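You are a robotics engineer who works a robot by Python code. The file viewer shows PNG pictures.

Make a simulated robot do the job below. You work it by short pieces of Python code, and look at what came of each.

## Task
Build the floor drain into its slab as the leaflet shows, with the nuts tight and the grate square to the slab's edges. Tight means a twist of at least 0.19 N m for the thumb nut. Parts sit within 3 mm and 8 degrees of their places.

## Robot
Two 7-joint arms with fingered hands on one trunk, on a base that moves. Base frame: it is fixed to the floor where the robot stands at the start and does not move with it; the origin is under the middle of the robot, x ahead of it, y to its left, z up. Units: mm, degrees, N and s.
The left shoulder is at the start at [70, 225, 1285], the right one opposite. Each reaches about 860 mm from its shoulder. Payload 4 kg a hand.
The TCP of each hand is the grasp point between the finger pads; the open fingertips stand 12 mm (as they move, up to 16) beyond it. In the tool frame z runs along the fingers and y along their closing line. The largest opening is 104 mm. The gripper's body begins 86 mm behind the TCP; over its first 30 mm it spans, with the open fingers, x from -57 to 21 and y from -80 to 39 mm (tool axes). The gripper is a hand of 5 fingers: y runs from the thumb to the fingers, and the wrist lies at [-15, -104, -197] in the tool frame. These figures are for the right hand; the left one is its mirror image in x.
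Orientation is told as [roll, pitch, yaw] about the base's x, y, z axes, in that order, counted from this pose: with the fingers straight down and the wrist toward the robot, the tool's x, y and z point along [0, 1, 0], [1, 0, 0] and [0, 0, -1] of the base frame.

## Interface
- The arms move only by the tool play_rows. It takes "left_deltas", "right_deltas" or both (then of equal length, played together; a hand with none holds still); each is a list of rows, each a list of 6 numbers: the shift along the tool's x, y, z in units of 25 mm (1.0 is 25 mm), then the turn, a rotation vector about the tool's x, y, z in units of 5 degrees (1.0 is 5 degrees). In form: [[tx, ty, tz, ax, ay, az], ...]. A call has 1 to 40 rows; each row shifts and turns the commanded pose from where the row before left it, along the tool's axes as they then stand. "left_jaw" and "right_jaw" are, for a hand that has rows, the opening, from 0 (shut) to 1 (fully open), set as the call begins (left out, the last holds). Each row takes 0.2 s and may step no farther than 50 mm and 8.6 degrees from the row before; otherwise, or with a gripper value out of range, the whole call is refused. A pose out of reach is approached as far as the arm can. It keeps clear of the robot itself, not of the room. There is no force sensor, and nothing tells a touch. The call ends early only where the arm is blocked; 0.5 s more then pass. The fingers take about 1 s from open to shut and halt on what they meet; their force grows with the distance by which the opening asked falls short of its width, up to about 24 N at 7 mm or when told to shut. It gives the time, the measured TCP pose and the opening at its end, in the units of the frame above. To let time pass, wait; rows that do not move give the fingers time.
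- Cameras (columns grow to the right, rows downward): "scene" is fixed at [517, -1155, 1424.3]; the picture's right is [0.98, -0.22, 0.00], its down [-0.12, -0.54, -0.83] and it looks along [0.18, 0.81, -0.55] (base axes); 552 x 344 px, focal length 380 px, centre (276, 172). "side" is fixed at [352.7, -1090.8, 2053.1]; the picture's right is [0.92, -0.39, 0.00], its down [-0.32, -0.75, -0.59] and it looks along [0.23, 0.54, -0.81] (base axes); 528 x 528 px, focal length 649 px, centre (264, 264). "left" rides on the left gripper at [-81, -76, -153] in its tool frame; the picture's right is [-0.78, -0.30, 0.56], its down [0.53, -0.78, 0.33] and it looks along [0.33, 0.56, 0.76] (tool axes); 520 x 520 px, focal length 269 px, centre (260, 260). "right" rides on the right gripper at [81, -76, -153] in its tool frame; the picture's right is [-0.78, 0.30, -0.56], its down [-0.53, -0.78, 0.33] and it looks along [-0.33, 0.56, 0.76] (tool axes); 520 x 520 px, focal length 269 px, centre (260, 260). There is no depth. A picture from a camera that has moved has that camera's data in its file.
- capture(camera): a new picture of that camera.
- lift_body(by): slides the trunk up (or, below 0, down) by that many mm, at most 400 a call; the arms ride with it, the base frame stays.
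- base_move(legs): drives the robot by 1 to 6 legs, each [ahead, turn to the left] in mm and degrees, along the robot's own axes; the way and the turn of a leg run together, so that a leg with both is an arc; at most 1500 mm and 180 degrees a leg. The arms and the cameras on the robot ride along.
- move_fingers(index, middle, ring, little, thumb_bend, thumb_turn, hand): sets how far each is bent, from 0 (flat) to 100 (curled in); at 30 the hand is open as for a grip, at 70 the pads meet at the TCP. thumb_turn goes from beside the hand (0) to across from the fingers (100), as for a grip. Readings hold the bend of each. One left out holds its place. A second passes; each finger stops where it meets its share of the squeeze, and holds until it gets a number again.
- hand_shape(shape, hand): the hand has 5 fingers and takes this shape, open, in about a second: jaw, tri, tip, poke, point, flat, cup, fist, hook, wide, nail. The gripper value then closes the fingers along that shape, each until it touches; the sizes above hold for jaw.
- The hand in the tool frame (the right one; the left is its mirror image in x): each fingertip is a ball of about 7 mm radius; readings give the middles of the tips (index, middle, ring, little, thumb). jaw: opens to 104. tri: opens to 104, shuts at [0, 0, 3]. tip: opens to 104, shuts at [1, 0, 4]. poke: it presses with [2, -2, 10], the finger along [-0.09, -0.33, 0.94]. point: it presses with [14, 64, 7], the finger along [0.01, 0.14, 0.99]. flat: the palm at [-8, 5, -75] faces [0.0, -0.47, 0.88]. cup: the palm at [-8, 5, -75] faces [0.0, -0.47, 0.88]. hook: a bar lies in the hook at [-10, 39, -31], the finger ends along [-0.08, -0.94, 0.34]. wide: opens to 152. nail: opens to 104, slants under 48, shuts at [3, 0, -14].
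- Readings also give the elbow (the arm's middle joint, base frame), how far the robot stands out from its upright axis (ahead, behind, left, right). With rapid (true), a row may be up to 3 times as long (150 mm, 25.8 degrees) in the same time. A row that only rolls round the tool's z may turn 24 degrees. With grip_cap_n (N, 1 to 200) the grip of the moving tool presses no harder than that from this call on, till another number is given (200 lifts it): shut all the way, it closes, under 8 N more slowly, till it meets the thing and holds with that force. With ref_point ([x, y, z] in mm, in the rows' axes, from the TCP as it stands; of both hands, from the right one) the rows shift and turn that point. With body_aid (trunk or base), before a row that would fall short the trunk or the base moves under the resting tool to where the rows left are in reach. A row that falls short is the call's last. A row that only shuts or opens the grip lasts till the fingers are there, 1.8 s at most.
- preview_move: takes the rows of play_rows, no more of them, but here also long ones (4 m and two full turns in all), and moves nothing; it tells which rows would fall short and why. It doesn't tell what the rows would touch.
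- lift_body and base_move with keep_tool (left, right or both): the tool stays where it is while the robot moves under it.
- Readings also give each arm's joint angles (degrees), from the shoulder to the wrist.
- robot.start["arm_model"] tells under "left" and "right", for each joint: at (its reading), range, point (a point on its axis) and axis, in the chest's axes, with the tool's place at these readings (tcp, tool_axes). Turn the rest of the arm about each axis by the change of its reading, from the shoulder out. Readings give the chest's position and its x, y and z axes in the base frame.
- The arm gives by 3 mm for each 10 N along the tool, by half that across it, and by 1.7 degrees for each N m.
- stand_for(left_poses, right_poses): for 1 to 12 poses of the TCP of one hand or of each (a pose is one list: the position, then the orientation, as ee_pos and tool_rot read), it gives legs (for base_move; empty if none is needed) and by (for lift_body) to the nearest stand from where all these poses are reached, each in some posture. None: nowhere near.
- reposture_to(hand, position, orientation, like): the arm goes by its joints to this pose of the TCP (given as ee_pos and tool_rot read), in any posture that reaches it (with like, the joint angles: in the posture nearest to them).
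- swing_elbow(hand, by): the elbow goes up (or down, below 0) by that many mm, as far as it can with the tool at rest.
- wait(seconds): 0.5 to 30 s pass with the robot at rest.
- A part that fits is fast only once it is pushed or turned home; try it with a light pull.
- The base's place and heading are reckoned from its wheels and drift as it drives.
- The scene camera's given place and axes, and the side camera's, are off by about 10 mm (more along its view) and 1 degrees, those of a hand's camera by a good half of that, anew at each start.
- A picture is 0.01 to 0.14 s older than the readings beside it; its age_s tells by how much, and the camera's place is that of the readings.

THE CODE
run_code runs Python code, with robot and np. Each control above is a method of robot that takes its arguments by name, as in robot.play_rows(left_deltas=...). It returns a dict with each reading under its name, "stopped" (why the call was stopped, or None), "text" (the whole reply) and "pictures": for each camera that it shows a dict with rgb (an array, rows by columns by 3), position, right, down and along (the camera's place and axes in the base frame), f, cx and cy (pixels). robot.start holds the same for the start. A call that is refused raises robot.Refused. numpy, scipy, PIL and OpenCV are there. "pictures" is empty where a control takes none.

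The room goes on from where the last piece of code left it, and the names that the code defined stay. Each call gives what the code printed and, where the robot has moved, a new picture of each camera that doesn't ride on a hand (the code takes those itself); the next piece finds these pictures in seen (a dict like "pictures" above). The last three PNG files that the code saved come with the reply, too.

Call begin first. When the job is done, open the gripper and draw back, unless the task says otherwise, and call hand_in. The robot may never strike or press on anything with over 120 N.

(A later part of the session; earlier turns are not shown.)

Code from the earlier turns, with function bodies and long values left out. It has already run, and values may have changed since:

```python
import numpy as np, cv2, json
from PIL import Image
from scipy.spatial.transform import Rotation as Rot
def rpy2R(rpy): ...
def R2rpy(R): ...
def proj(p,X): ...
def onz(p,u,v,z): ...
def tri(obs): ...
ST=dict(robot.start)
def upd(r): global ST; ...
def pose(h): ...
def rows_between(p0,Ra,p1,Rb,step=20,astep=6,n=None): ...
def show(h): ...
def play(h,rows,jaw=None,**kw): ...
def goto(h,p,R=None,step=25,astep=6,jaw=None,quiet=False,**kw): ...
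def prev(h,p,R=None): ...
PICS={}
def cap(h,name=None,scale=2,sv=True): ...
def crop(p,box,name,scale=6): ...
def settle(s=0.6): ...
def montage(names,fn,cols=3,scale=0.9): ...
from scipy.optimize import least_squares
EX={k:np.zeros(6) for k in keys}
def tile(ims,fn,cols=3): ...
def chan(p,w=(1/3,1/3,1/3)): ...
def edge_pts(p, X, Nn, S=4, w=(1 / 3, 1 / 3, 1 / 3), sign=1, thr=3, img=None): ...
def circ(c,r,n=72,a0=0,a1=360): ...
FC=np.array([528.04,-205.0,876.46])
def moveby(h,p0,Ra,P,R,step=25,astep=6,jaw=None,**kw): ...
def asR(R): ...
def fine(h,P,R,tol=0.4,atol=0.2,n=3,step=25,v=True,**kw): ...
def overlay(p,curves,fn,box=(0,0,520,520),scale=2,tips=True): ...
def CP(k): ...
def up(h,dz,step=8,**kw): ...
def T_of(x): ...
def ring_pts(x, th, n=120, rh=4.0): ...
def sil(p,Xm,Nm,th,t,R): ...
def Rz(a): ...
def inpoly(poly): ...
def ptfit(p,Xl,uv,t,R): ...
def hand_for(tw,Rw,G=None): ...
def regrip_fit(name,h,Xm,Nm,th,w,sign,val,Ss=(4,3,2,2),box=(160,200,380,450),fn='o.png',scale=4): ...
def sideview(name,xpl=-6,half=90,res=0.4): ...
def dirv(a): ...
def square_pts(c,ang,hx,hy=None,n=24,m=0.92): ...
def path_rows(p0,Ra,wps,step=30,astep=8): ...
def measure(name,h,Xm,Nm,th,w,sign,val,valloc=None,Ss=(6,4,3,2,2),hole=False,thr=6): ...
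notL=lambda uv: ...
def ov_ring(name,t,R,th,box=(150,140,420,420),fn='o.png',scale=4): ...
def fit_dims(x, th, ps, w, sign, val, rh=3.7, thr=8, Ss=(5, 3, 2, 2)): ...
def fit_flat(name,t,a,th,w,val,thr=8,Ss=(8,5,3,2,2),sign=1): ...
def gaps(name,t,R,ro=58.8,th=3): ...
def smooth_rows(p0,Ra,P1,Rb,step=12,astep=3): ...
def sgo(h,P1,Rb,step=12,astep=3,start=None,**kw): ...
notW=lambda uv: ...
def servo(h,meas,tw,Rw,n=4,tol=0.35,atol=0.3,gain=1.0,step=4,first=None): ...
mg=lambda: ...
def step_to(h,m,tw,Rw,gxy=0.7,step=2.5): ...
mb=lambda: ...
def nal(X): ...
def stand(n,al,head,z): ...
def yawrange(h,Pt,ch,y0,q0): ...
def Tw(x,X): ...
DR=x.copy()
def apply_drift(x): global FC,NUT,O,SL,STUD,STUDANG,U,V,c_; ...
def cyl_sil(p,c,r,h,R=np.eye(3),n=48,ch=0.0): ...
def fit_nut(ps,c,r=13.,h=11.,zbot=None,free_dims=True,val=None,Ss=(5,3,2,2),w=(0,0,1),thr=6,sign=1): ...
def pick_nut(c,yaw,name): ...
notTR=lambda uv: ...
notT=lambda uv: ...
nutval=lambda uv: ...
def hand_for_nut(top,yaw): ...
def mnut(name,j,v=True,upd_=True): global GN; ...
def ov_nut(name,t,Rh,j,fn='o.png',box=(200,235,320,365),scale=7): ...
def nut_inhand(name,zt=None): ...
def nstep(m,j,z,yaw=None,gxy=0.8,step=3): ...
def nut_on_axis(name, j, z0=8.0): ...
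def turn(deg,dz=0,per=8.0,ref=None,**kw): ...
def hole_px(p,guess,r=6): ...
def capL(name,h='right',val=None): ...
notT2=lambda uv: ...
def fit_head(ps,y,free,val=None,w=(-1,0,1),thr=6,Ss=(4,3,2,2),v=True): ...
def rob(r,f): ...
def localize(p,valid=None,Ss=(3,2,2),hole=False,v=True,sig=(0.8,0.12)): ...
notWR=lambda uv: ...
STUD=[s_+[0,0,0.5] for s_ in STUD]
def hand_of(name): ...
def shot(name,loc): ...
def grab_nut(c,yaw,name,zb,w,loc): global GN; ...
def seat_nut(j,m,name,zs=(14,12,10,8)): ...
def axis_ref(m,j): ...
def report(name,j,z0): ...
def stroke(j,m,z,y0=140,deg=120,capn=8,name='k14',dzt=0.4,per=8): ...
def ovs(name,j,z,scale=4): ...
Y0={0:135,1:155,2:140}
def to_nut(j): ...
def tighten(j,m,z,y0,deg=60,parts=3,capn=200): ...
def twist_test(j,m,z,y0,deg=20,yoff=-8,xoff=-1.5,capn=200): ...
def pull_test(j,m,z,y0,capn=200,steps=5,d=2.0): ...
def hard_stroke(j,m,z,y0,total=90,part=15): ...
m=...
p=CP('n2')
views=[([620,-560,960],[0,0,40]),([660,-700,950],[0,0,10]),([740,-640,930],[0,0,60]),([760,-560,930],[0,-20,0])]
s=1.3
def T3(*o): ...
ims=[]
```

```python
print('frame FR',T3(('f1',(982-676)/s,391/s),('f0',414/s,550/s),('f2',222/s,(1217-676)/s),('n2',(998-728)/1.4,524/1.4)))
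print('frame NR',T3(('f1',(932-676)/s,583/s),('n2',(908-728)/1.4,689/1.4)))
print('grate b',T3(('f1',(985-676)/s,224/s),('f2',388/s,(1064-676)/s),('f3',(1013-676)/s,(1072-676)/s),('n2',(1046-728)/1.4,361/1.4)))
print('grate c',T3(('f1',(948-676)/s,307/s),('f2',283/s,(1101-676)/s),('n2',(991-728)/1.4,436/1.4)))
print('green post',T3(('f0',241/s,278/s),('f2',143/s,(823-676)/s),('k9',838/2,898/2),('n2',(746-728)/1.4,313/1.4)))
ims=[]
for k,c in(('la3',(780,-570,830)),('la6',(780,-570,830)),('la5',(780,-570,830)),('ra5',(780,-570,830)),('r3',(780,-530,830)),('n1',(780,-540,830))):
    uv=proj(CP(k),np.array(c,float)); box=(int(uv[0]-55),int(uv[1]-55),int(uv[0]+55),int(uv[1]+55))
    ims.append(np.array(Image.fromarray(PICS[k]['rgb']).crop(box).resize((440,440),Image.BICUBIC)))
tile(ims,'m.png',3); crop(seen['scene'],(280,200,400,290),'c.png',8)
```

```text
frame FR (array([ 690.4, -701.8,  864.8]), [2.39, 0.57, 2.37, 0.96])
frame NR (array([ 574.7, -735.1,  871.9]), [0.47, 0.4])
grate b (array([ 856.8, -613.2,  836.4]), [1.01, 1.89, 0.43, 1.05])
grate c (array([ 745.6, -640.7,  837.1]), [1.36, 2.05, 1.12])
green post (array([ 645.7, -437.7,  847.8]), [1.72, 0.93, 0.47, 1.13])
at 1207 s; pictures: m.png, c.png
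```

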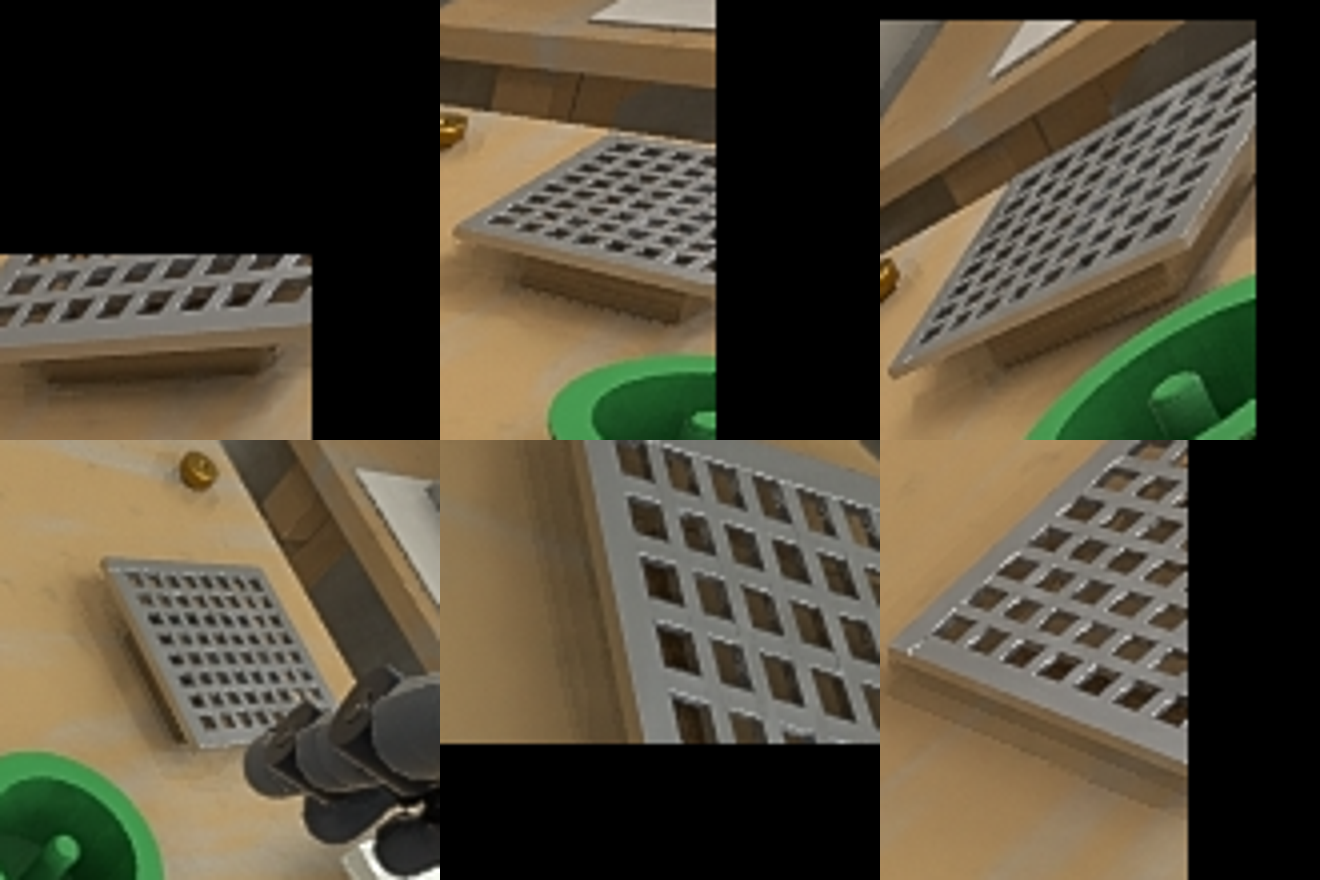

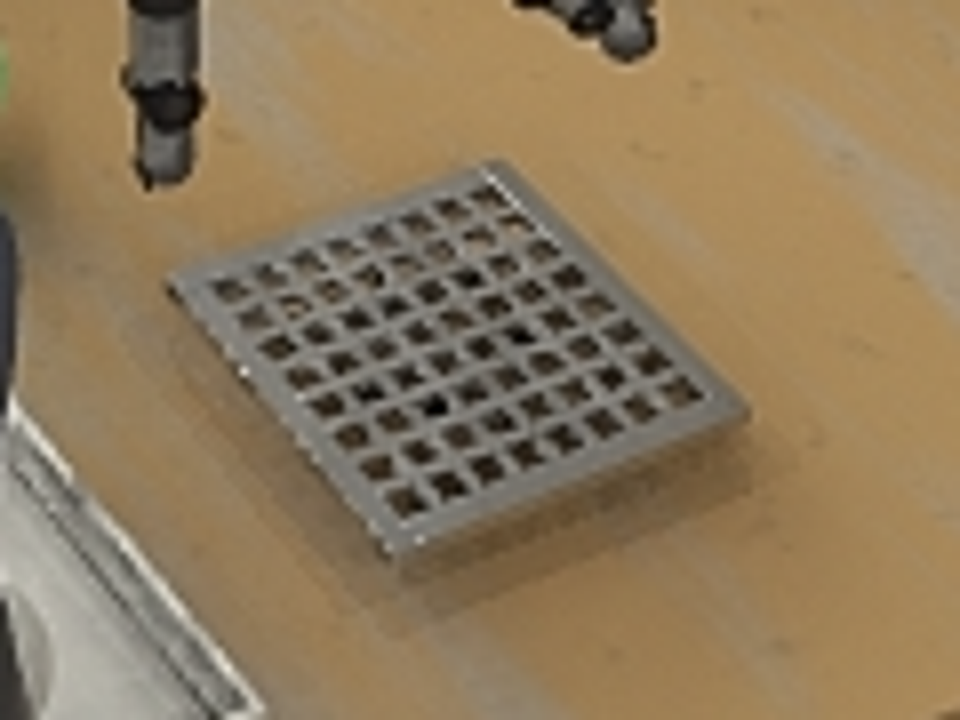

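```python
def fit_gen(ps,x,model,free,w,sign=1,thr=5,Ss=(5,3,2,2),val=None,vis=None,v=True,shift=0.0):
    # model(x,p)->X,N ; optional per-view xy shift with prior
    x=np.array(x,float); sh=np.zeros((len(ps),3))
    for S in Ss:
        E=[]
        for j,p in enumerate(ps):
            X,N=model(x,p); X=X+sh[j]; i,uv,n=edge_pts(p,X,N,S=S,w=w,sign=sign,thr=thr); k=np.ones(len(i),bool)
            if vis=='far': k&=((X[i]-p['position'])*N[i]).sum(1)>0
            vf=val if val is not None else (notWR if p['cam']=='right' else notW)
            if len(uv): k&=vf(uv)
            E.append((p,i[k],uv[k],n[k]))
        def f(z):
            xx=x.copy(); xx[free]=z[:len(free)]; s3=z[len(free):].reshape(-1,3) if shift else sh
            out=[rob(((proj(p,model(xx,p)[0][i]+s3[j])-uv)*n).sum(1),0.3 if S<4 else 1) for j,(p,i,uv,n) in enumerate(E)]
            if shift: out.append(s3.ravel()/shift*0.5)
            return np.concatenate(out)
        s=least_squares(f,np.r_[x[free],sh.ravel()] if shift else x[free]); x[free]=s.x[:len(free)]
        if shift: sh=s.x[len(free):].reshape(-1,3)
    if v: print(np.round(x,2).tolist(),round(np.median(np.abs(s.fun)),2),[len(e[1]) for e in E])
    return x
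def box_sil(x,p):
    X,N=square_pts(x[:3],x[3],x[4],n=20); near=((X-p['position'])*N).sum(1)<0; X[near,2]-=x[5]; return X,N
ps=[CP(k) for k in('f0','f1','f2','n2','k9','k2','n4')]
FRM=fit_gen([CP(k) for k in('f0','f1','f2','n2')],[614.5,-662,860,17.3,61.3,15],box_sil,[0,1,2,3,4],(1,0,-1),thr=8,vis='far',shift=1.0)
def old(k):  # pictures from before the base moved
    p=dict(CP(k)); p['position']=p['position']+DR[:3]; return p
FRM2=fit_gen([old(k) for k in('g11','h1','la4','r4','r1','h2')],FRM,box_sil,[0,1,2,3,4,5],(1,0,-1),thr=8,shift=1.0,val=lambda uv:np.ones(len(uv),bool))
bore=lambda x,p:(circ(x[:3],x[3])[0],-circ(x[:3],x[3])[1])
BOR=fit_gen([CP(k) for k in('f0','f1','f2','n2')],[614.5,-662,848,35.5],bore,[0,1,2,3],(0,0,1),sign=-1,thr=5,shift=1.0)
spig=lambda x,p: circ(x[:3],x[3])
rimo=lambda x,p: circ(x[:3],x[3]); rimi=lambda x,p:(circ(x[:3],x[3])[0],-circ(x[:3],x[3])[1])
gp=[CP(k) for k in('f0','f2','n2','k9','n4','n5','n1')]
CUP=fit_gen(gp,[645.7,-437.7,848,41],rimo,[0,1,2,3],(1,-1,0),thr=6,vis='far',shift=1.0,Ss=(8,5,3,2))
CUPI=fit_gen(gp,list(CUP[:3])+[31],rimi,[0,1,2,3],(0,1,0),sign=-1,thr=5,shift=1.0)
yp=[old(k) for k in('L0','g1','g2','la0','h3','h4','h6','w1')]
YEL=fit_gen(yp,[598,180,820,39],rimo,[0,1,2,3],(0,-1,1),thr=6,vis='far',shift=1.0,Ss=(10,8,5,3,2))
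ims=[]
for p in (CP('f1'),old('r4'),old('la4')):
    uv=proj(p,FRM[:3]); d=110 if p is not None and p['position'][2]<1120 else 60; box=tuple(int(a) for a in(uv[0]-d,uv[1]-d,uv[0]+d,uv[1]+d))
    ims.append(overlay(p,[(box_sil(FRM2,p)[0],(255,0,0)),(bore(BOR,p)[0],(0,0,255)),(circ([FRM[0],FRM[1],799.7],39.5)[0],(0,255,0))],None,box,440/(2*d),tips=False)[:440,:440])
for p,c in((CP('k9'),CUP),(old('g2'),YEL),(old('h6'),YEL)):
    uv=proj(p,c[:3]); d=80; box=tuple(int(a) for a in(uv[0]-d,uv[1]-d,uv[0]+d,uv[1]+d)); ims.append(overlay(p,[(circ(c[:3],c[3])[0],(255,0,0)),(circ([c[0],c[1],799.7],34 if c is CUP else 28)[0],(0,0,255))],None,box,440/(2*d),tips=False)[:440,:440])
tile([cv2.resize(i,(440,440)) for i in ims],'m.png',3)
```

```text
[614.57, -662.67, 861.73, 17.53, 62.12, 15.0] 0.05 [6, 66, 26, 67]
[614.89, -662.79, 862.66, 17.72, 62.15, 14.05] 0.12 [54, 51, 58, 32, 5, 19]
[614.32, -662.75, 851.51, 35.99] 0.05 [40, 72, 46, 72]
[646.56, -437.44, 848.76, 44.77] 0.04 [42, 41, 20, 14, 42, 19, 26]
[646.61, -437.43, 848.79, 32.26] 0.04 [72, 72, 41, 56, 72, 44, 54]
[589.68, 170.41, 819.82, 38.89] 0.03 [40, 40, 16, 40, 40, 38, 38, 20]
at 1207 s; pictures: m.png
```

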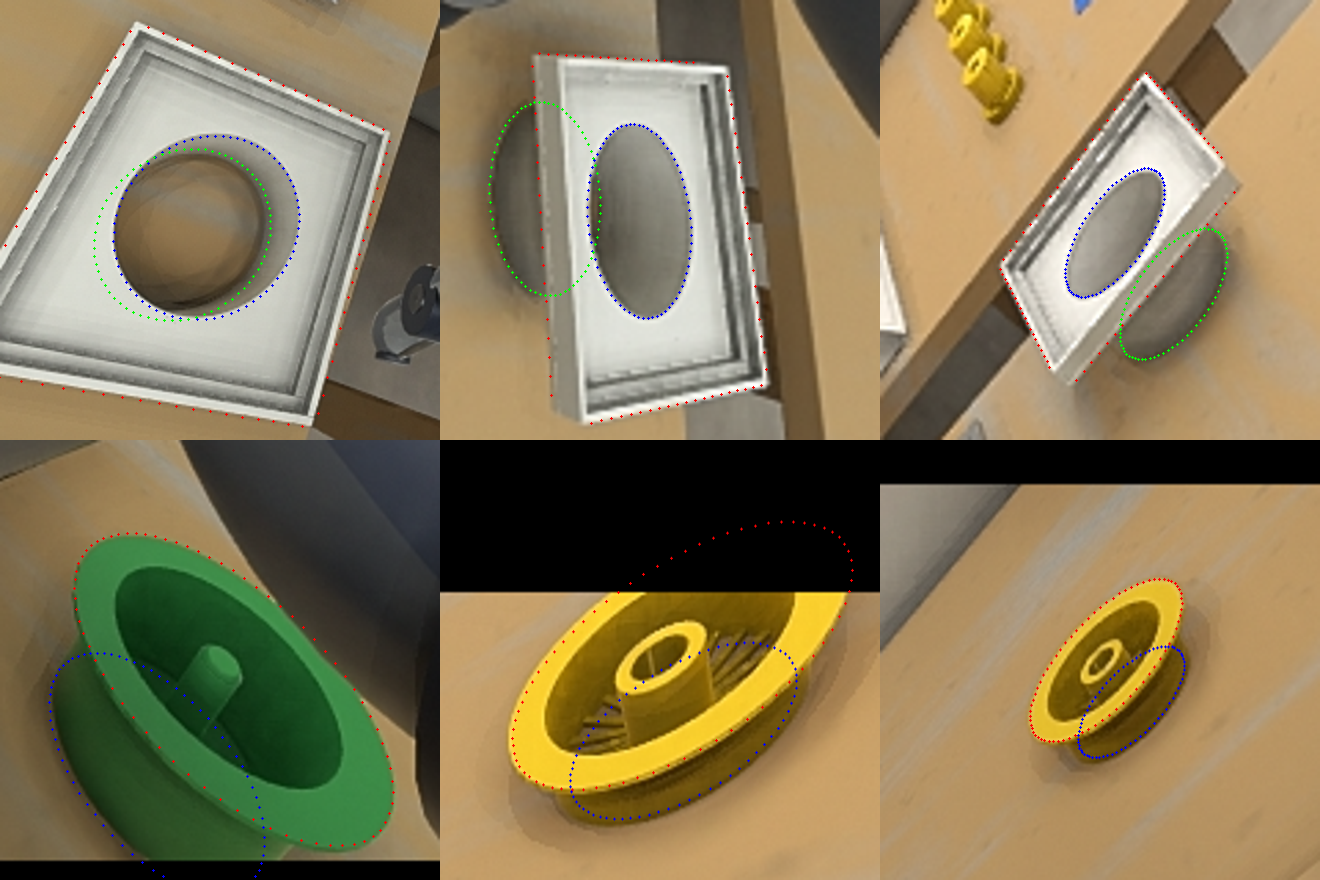

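```python
upd(robot.lift_body(by=60)); upd(robot.hand_shape(shape='wide',hand='right'))
Rg=rpy2R([0,0,17.5]); Pg=np.array([614.5,-662.7,853.5])-Rg@np.array([-4,0,0])
goto('right',[680,-620,960],[0,0,17.5],jaw=0.95,quiet=True); prev('right',Pg,Rg)
fine('right',Pg+[0,0,40],Rg,n=1); show('right'); print(ST['right_elbow'])
FH,FT,FF,FB=62.1,14.0,10.4,36.0
def frame_model(p,t,R):
    X,N=square_pts([0,0,0],0,FH,n=24); near=((t+X@R.T-p['position'])*(N@R.T)).sum(1)<0; X[near,2]-=FT
    Xb,Nb=circ([0,0,-FF],FB,72); return X,N,Xb,-Nb
def fit_frame(p,t,R,Ss=(6,4,2,2),val=None,prior=0.01,v=True):
    val=val or notWR; t=np.array(t,float); R=R.copy(); im=chan(p)
    for S in Ss:
        X,N,Xb,Nb=frame_model(p,t,R); pp=dict(p,axis=R[:,2]); E=[]
        far=((t+X@R.T-p['position'])*(N@R.T)).sum(1)>0
        for Xl,Nl in((X[far],N[far]),(Xb,Nb)):
            i,uv,n=edge_pts(pp,t+Xl@R.T,Nl@R.T,S=S,img=im,sign=-1,thr=6); k=val(uv) if len(uv) else np.zeros(0,bool); E.append((Xl[i][k],uv[k],n[k]))
        Xl=np.vstack([e[0] for e in E]);uv=np.vstack([e[1] for e in E]);n=np.vstack([e[2] for e in E])
        def f(y):
            dt,dR=T_of(y); return np.r_[rob(((proj(p,t+dt+Xl@(dR@R).T)-uv)*n).sum(1),0.3 if S<4 else 1),y*prior]
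        s=least_squares(f,np.zeros(6)); dt,dR=T_of(s.x); t=t+dt; R=dR@R
    if v: print('frame res',round(np.median(np.abs(s.fun[:-6])),2),[len(e[0]) for e in E])
    return t,R
def ov_frame(p,t,R,fn='o.png',box=(110,160,380,500),scale=3,extra=[]):
    X,N,Xb,Nb=frame_model(p,t,R); return overlay(p,[(t+X@R.T,(255,0,0)),(t+Xb@R.T,(0,0,255)),(t+circ([0,0,-62.2],39.8)[0]@R.T,(0,160,0))]+extra,fn,box,scale)
p=shot('f4',False); t,R=fit_frame(p,[614.5,-662.7,862],Rz(17.5)); Ph,Rh=hand_of('f4'); print(t,Rot.from_matrix(R).as_euler('xyz',degrees=True),Rh.T@(t-Ph),ST['right_fingertips']); ov_frame(p,t,R)
```

```text
every row is in reach
right fingertips at the last pose, as now bent (base frame): [[686.0, -628.0, 866.0], [691.0, -645.0, 865.0], [698.0, -660.0, 868.0], [697.0, -678.0, 889.0], [537.0, -683.0, 867.0]]
err [2.09, 0.33, -0.29] [0.03, -0.06, -0.23]
right pos [611.2, -659.1, 893.3] rot [0.0, 0.2, 17.7] w 144.3 q [41.6, 81.6, -85.8, 135.8, 11.3, -52.2, 79.3] t 1213.2
[431.8, -972.0, 1224.8]
frame res 0.06 [25, 72]
[ 613.8 -662.2  863. ] [ 0.1  0.  17.6] [-3.6  1.6 30.8] [[6.1, 79.4, -11.3], [-11.3, 79.4, -10.1], [-28.2, 80.7, -13.5], [-45.2, 73.8, -33.5], [-0.2, -79.3, -12.2]]
at 1213 s; pictures: scene, side, o.png
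```

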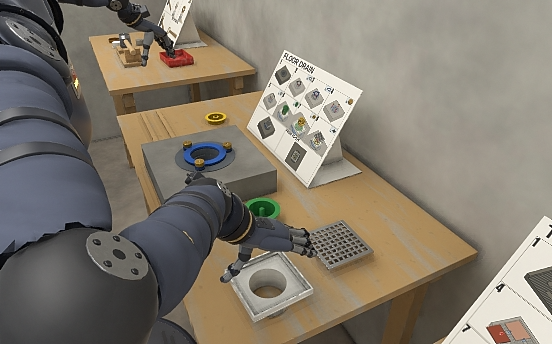

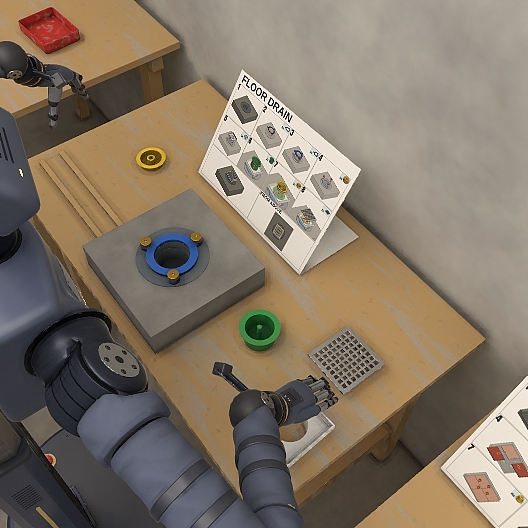

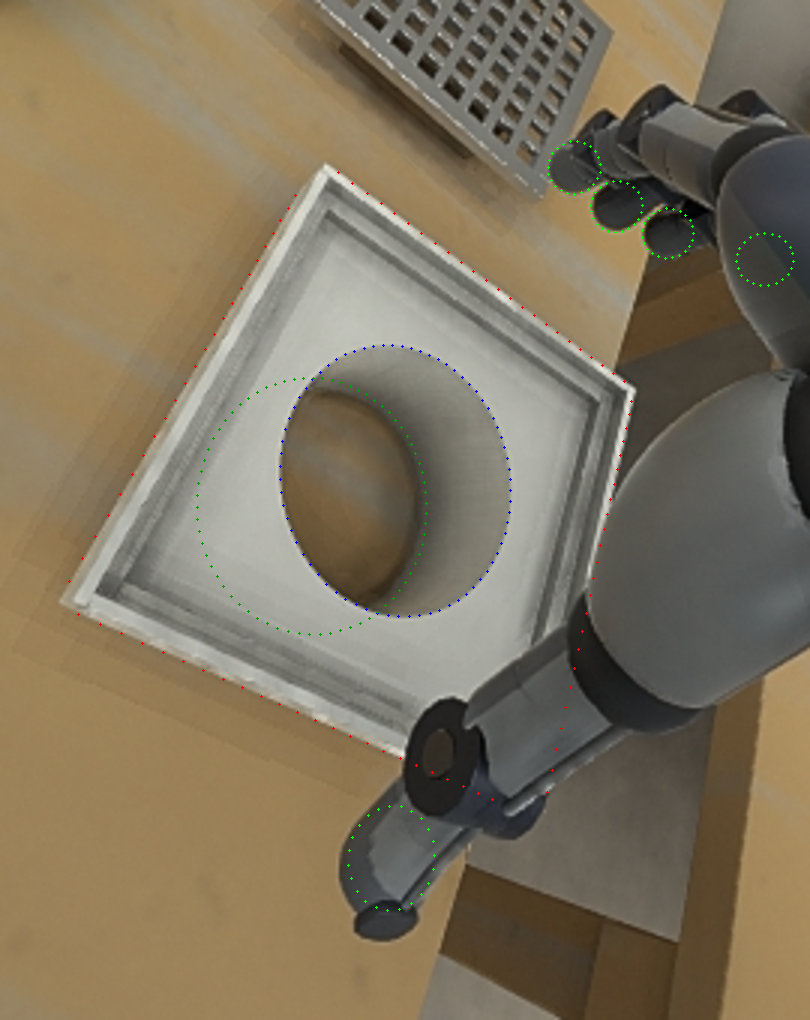

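```python
import inspect
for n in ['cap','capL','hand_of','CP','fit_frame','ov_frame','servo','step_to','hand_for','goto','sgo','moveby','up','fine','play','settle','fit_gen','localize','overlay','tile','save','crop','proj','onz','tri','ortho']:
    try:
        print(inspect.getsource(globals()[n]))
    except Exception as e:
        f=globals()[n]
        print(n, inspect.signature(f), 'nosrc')
print(Pg,Rg,t,R)
print(ST.keys() if hasattr(ST,'keys') else ST)
```

```text
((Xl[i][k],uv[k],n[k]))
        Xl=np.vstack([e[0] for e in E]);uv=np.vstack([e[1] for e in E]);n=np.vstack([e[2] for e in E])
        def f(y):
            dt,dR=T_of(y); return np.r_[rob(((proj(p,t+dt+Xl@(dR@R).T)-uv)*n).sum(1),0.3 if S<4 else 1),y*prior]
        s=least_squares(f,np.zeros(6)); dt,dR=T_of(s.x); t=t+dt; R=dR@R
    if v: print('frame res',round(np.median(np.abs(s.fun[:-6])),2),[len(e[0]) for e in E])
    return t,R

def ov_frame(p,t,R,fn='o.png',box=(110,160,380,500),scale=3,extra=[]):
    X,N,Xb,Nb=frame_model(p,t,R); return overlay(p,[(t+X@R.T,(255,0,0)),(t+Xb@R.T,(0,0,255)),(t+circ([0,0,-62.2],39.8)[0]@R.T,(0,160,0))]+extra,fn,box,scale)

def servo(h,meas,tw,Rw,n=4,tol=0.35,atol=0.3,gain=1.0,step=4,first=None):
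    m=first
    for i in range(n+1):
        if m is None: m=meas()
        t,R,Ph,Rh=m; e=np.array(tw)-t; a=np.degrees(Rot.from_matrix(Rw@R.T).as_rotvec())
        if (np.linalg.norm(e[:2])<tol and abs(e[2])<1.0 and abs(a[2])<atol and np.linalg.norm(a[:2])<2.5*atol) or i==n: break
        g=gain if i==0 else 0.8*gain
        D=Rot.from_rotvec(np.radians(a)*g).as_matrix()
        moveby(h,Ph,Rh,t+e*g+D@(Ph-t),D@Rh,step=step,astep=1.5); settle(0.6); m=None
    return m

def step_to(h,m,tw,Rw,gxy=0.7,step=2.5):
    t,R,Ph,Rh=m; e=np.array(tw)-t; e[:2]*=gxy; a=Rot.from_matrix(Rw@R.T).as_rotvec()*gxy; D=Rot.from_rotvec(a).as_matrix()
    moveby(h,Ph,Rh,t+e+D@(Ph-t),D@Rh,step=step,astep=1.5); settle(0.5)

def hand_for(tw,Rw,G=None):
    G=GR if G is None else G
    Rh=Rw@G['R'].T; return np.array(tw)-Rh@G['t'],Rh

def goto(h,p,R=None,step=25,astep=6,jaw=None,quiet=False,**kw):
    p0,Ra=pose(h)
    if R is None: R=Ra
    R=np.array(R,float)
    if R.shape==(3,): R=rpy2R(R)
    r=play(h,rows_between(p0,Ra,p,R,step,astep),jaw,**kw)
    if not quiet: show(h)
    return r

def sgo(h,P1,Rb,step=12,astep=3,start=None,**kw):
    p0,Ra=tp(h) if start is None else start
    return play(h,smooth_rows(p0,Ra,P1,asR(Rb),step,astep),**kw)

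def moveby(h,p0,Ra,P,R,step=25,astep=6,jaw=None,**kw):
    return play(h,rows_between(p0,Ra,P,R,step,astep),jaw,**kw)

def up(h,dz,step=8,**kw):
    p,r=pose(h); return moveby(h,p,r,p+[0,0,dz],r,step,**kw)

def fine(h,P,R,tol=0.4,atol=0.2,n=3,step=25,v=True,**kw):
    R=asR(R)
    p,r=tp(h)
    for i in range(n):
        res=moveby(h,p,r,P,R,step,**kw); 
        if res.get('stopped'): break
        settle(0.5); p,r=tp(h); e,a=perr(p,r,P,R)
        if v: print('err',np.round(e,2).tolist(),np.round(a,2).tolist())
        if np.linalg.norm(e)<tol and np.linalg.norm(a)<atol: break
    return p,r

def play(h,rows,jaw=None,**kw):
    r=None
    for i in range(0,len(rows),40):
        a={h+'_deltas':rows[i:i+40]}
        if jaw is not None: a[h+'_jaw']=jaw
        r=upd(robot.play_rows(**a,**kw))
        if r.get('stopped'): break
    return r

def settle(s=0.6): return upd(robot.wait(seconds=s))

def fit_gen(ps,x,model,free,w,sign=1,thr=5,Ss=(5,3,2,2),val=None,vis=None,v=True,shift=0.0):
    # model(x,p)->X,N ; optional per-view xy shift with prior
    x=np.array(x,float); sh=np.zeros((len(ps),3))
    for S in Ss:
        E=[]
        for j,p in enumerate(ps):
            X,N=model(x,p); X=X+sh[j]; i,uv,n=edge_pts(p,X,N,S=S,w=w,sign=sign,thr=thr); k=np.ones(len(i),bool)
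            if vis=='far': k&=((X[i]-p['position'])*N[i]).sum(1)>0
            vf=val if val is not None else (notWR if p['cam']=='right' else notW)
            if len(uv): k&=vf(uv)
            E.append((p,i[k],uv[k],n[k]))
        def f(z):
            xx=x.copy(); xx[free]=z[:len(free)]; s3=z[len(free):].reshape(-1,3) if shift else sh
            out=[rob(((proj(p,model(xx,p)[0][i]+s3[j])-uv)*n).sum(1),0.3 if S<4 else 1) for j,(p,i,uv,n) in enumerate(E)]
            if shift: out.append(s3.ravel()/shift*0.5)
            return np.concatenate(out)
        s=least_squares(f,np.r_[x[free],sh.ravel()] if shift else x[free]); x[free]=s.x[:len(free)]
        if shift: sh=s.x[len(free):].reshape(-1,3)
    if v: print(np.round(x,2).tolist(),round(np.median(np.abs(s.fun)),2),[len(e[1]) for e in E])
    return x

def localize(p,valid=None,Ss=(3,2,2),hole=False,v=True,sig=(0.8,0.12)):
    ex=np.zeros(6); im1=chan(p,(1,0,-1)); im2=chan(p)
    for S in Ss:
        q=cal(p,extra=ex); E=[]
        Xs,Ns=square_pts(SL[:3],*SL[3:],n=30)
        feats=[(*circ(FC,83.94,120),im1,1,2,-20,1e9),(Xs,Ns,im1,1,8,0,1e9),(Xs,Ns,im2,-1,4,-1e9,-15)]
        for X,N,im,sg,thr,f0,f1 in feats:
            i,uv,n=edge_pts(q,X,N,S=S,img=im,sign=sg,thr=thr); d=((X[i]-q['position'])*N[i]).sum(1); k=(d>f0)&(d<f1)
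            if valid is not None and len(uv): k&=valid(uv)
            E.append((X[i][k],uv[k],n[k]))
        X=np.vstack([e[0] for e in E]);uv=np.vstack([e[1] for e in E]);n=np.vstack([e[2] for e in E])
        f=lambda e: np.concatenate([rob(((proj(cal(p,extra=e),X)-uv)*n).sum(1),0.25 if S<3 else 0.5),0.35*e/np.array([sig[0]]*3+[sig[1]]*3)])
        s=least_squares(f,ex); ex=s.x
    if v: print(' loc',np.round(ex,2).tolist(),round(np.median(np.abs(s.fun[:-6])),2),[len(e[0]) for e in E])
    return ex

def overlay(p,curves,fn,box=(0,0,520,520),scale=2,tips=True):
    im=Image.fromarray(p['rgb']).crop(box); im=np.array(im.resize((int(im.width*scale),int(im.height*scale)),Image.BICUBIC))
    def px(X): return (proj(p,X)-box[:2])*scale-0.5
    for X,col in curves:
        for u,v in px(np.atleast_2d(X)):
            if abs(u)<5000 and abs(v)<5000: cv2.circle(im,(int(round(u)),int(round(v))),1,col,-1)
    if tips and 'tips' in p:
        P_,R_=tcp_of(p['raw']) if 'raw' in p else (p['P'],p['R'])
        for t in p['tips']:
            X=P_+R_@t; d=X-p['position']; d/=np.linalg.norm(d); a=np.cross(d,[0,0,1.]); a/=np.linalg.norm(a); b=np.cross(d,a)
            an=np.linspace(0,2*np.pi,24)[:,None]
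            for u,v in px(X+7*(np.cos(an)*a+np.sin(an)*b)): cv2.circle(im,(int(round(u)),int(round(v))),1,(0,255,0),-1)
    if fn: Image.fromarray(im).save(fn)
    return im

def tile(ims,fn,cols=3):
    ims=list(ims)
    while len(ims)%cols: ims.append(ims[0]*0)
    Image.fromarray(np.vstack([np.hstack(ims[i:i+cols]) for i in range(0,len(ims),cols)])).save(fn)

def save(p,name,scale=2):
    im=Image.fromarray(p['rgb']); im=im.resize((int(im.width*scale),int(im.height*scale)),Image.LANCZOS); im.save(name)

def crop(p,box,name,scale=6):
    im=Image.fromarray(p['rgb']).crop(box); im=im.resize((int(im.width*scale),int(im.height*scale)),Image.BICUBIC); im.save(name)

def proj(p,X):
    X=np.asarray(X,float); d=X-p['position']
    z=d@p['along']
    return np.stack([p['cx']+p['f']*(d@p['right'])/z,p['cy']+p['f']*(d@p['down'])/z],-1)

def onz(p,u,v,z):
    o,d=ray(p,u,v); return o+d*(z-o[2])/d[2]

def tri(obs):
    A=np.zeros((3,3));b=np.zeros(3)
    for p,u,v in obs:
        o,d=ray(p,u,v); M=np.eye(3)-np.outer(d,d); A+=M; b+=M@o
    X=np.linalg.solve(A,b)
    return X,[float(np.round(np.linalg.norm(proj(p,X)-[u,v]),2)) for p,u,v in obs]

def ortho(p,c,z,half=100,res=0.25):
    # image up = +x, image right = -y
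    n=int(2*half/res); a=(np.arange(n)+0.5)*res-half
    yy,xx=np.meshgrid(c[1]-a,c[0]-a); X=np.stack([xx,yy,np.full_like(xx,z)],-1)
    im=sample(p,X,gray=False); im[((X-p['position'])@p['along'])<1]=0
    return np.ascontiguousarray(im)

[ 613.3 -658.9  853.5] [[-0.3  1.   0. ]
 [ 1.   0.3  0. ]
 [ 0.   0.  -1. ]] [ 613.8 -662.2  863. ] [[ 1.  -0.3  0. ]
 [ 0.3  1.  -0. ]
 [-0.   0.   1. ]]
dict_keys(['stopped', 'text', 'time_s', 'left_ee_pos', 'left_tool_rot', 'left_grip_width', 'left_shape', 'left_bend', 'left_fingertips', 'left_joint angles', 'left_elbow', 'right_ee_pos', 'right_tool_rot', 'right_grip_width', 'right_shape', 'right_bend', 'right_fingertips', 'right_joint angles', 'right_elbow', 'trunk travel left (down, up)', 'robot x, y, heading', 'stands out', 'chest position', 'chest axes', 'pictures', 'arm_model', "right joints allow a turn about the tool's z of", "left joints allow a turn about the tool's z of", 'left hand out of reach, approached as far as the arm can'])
at 1213 s; pictures: none, as the robot has not moved
```

```python
cap('right','g0',False)
p=CP('g0'); t,R=fit_frame(p,t,R); print(t,R2rpy(R) if False else np.degrees(Rot.from_matrix(R).as_rotvec()))
ov_frame(p,t,R,'o.png',box=(0,0,520,520),scale=2)
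show('right')
```

```text
Traceback (most recent call last):
  File "code99", line 1, in <module>
    cap('right','g0',False)
    ~~~^^^^^^^^^^^^^^^^^^^^
  File "code3", line 62, in cap
    if sv: save(p,name+'.png',scale)
           ~~~~^^^^^^^^^^^^^^^^^^^^^
  File "code1", line 7, in save
    im=Image.fromarray(p['rgb']); im=im.resize((int(im.width*scale),int(im.height*scale)),Image.LANCZOS); im.save(name)
                                     ~~~~~~~~~^^^^^^^^^^^^^^^^^^^^^^^^^^^^^^^^^^^^^^^^^^^^^^^^^^^^^^^^^^
ValueError: height and width must be > 0
at 1213 s; pictures: none, as the robot has not moved
```

```python
cap('right','g0',sv=False)
p=CP('g0'); t,R=fit_frame(p,t,R); print(t,np.degrees(Rot.from_matrix(R).as_rotvec()))
ov_frame(p,t,R,'o.png',box=(0,0,520,520),scale=2)
show('right'); print(ST['right_fingertips'])
```

```text
frame res 0.06 [25, 72]
[ 613.8 -662.2  863. ] [ 0.1  0.  17.6]
right pos [611.2, -659.1, 893.3] rot [0.0, 0.2, 17.7] w 144.3 q [41.6, 81.6, -85.8, 135.8, 11.3, -52.2, 79.3] t 1213.2
[[6.1, 79.4, -11.3], [-11.3, 79.4, -10.1], [-28.2, 80.7, -13.5], [-45.2, 73.8, -33.5], [-0.2, -79.3, -12.2]]
at 1213 s; pictures: o.png
```

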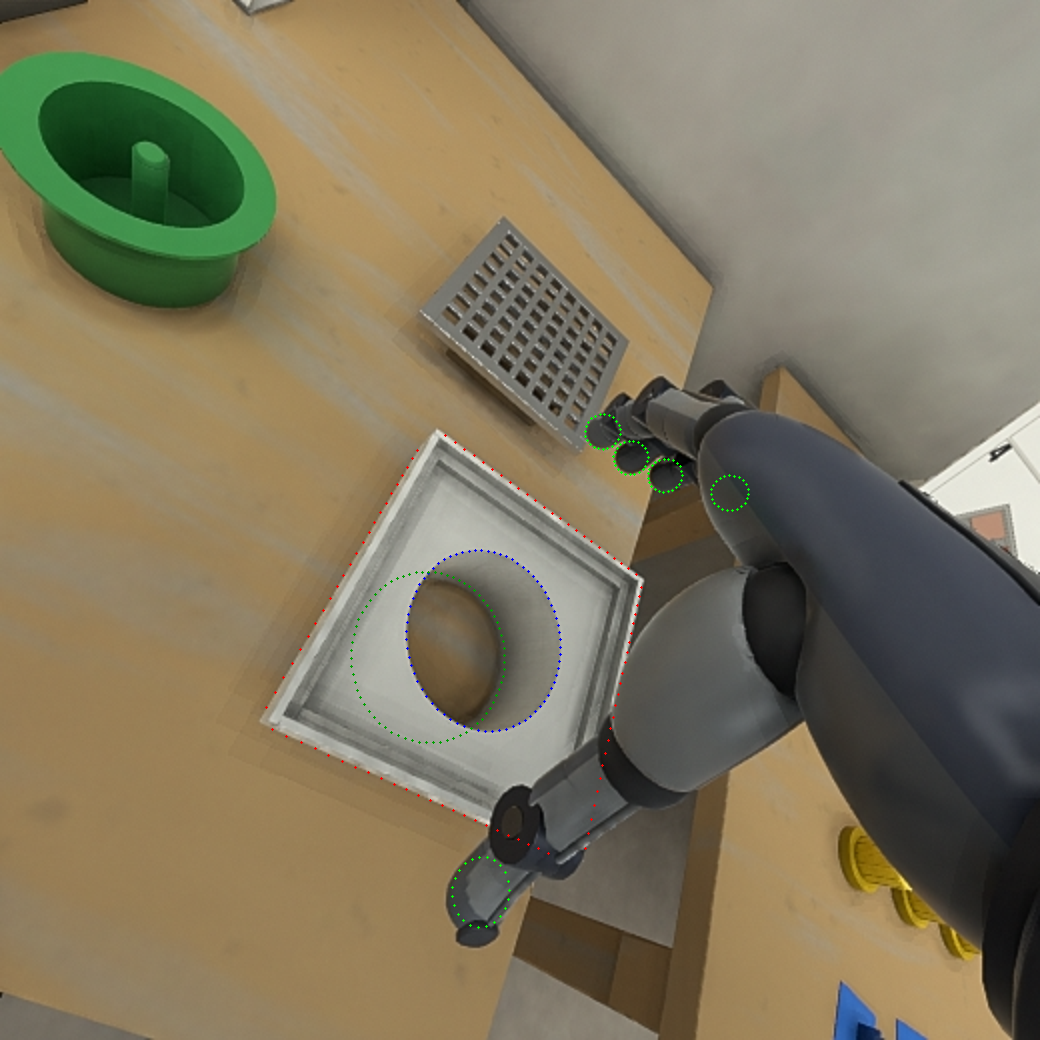

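```python
fine('right',Pg,Rg,n=2,step=10)
cap('right','g1',sv=False); p=CP('g1'); t,R=fit_frame(p,t,R); Ph,Rh=hand_of('g1'); print(t,'in tool',Rh.T@(t-Ph))
ov_frame(p,t,R,'o.png',box=(0,0,520,520),scale=2); show('right')
```

```text
err [-0.99, -1.66, -0.59] [0.04, -0.07, -0.23]
err [-0.99, 0.94, 0.21] [0.01, 0.0, 0.4]
frame res 0.06 [13, 50]
[ 613.5 -662.2  862.5] in tool [-2.1 -1.5 -9.2]
right pos [614.0, -659.4, 853.7] rot [0.0, 0.1, 17.1] w 144.3 q [41.0, 77.4, -90.6, 129.8, 4.6, -50.2, 84.2] t 1216.6
at 1217 s; pictures: scene, side, o.png
```

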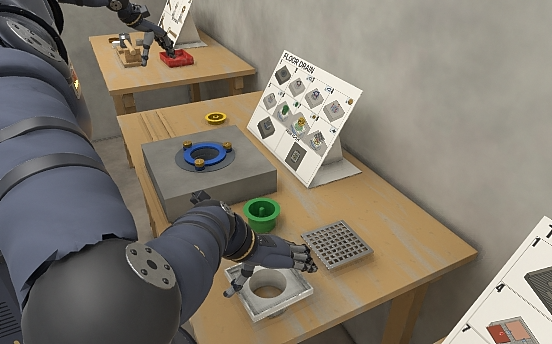

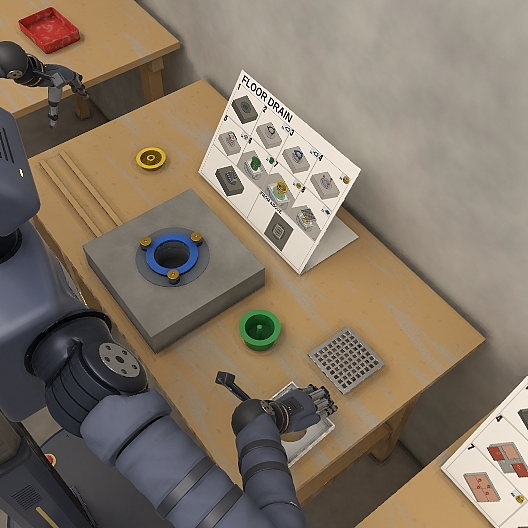

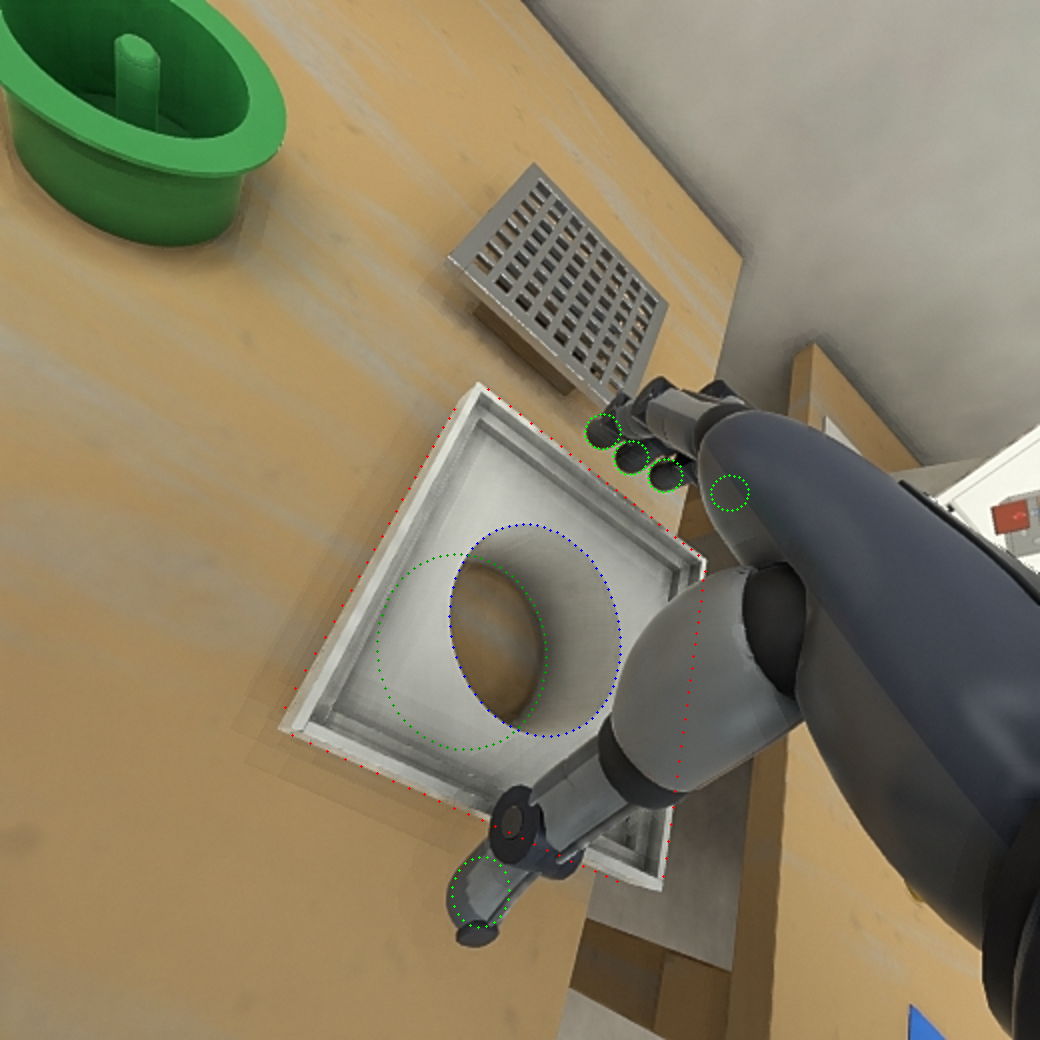

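```python
play('right',[[3/25,-0.8/25,0,0,0,0.06]]); settle(0.5)
play('right',[[0]*6],0.0,grip_cap_n=6); settle(1.0); show('right'); print(ST['right_fingertips'])
cap('right','g2',sv=False); p=CP('g2'); t,R=fit_frame(p,t,R); Ph,Rh=hand_of('g2'); print(t,'in tool',Rh.T@(t-Ph),np.degrees(Rot.from_matrix(R).as_rotvec()))
a=ov_frame(p,t,R,None,box=(110,160,380,500),scale=2.5)
up('right',12,step=4); settle(0.7); show('right'); print(ST['right_fingertips'])
cap('right','g3',sv=False); p=CP('g3'); t,R=fit_frame(p,t+[0,0,12],R); Ph,Rh=hand_of('g3'); print(t,'in tool',Rh.T@(t-Ph),np.degrees(Rot.from_matrix(R).as_rotvec()))
b=ov_frame(p,t,R,None,box=(110,160,380,500),scale=2.5)
tile([a,b],'o.png',2)
```

```text
right pos [612.0, -657.4, 853.0] rot [0.0, 0.1, 17.2] w 121.6 q [40.9, 77.2, -90.6, 130.1, 4.4, -50.7, 84.4] t 1220.4
[[6.1, 66.8, -3.6], [-10.8, 66.6, -0.1], [-26.9, 66.0, -2.5], [-42.8, 59.2, -21.8], [0.9, -68.9, -4.2]]
frame res 0.06 [12, 47]
[ 612.6 -662.6  863.4] in tool [-4.3 -1.5 -9. ] [ 0.   0.5 16.6]
right pos [611.6, -657.6, 864.0] rot [0.0, 0.1, 17.2] w 121.6 q [41.6, 78.2, -90.0, 131.7, 6.0, -51.3, 83.3] t 1222.0
[[6.1, 66.8, -3.6], [-10.8, 66.6, -0.1], [-26.9, 66.0, -2.5], [-42.8, 59.2, -21.8], [-0.2, -68.6, -3.7]]
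frame res 0.07 [12, 48]
[ 613.2 -662.3  871.8] in tool [-4.3 -1.5 -8.9] [-1.2  0.4 16.9]
at 1222 s; pictures: scene, side, o.png
```

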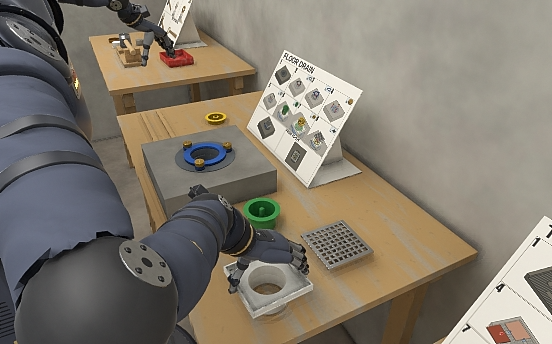

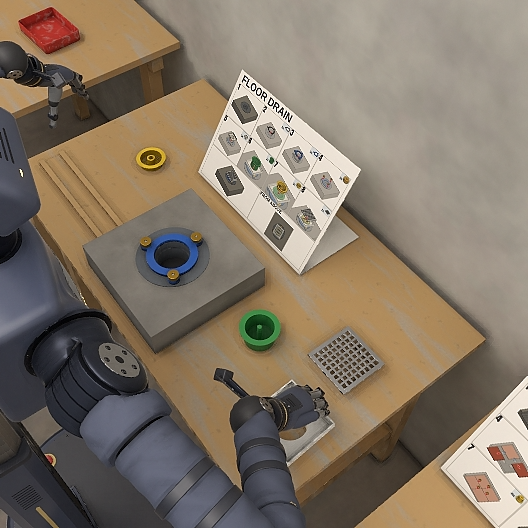

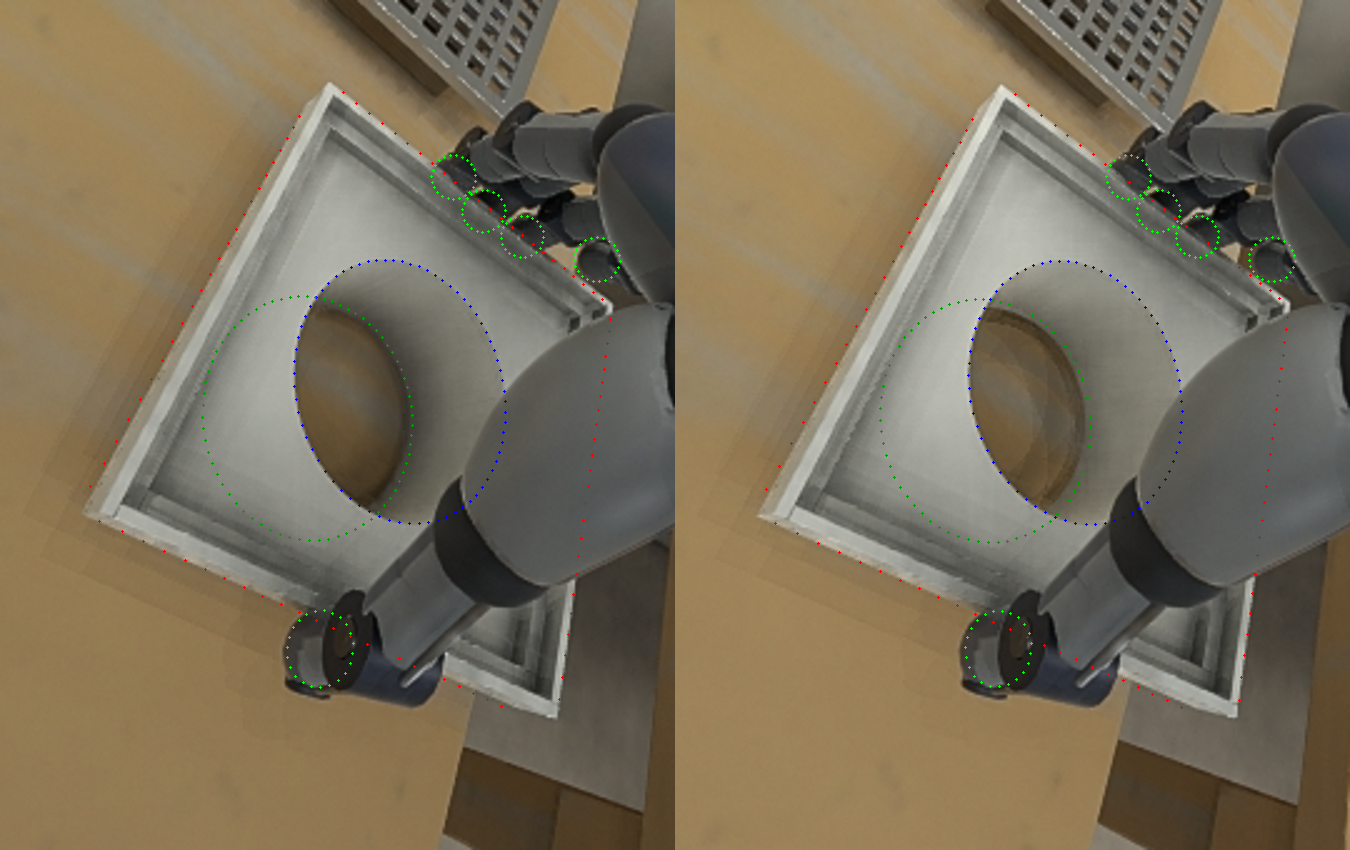

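```python
def inhand(name,fit,t,R):
    p=CP(name); t,R=fit(p,t,R); Ph,Rh=hand_of(name)
    G=dict(t=Rh.T@(t-Ph),R=Rh.T@R); 
    rel=np.degrees(Rot.from_matrix(rpy2R([0,0,0])@G['R']).as_rotvec())
    print(name,'world',np.round(t,1),np.round(np.degrees(Rot.from_matrix(R).as_rotvec()),1),'in tool',np.round(G['t'],1),'rel',np.round(rel,1))
    return t,R,Ph,Rh,G
settle(2.0)
cap('right','g4',sv=False); t,R,Ph,Rh,GR=inhand('g4',fit_frame,t,R)
p0,Ra=pose('right'); sgo('right',p0+[0,0,120],Ra,step=10); settle(0.6)
cap('right','g5',sv=False); Ph,Rh=hand_of('g5'); t,R,Ph,Rh,GR=inhand('g5',fit_frame,Ph+Rh@GR['t'],Rh@GR['R'])
ov_frame(CP('g5'),t,R,'o.png',box=(0,0,520,520),scale=2); show('right')
Rw=Rz(104.08) ; Pt,Rt=hand_for([FC[0],FC[1],985],Rw); print(Pt,R2rpy(Rt))
p0,Ra=pose('right')
rows=rows_between(p0,Ra,Pt,Rt,25,6)+rows_between(Pt,Rt,Pt-[0,0,85],Rt,25,6)
print(robot.preview_move(right_deltas=rows)['text'])
```

```text
frame res 0.05 [12, 45]
g4 world [ 613.1 -662.4  872. ] [-0.8  0.3 17.1] in tool [-4.3 -1.8 -8.7] rel [-0.7  0.4 -0.1]
frame res 0.06 [12, 48]
g5 world [ 612.1 -661.1  973.1] [-0.1  0.3 16.8] in tool [-4.  -1.7 -8.6] rel [-0.   0.2 -0.4]
right pos [611.3, -656.5, 965.7] rot [0.0, 0.1, 17.2] w 121.7 q [50.5, 87.3, -81.3, 144.0, 26.8, -57.3, 72.1] t 1228.1
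[ 526.9 -203.5  976.4] [  0.   -0.2 104.5]
right hand would fall short: row 2 (row 2: joint 4 at its end (1 is at the shoulder); short by 25.0 mm and 5.0 degrees; another posture of the arm reaches the last pose; with body_aid the robot looks for a place from which the rows are in reach)
right fingertips at the last pose, as now bent (base frame): [[506.0, -140.0, 893.0], [523.0, -137.0, 890.0], [538.0, -133.0, 893.0], [556.0, -136.0, 911.0], [544.0, -271.0, 894.0]]
at 1228 s; pictures: scene, side, o.png
```

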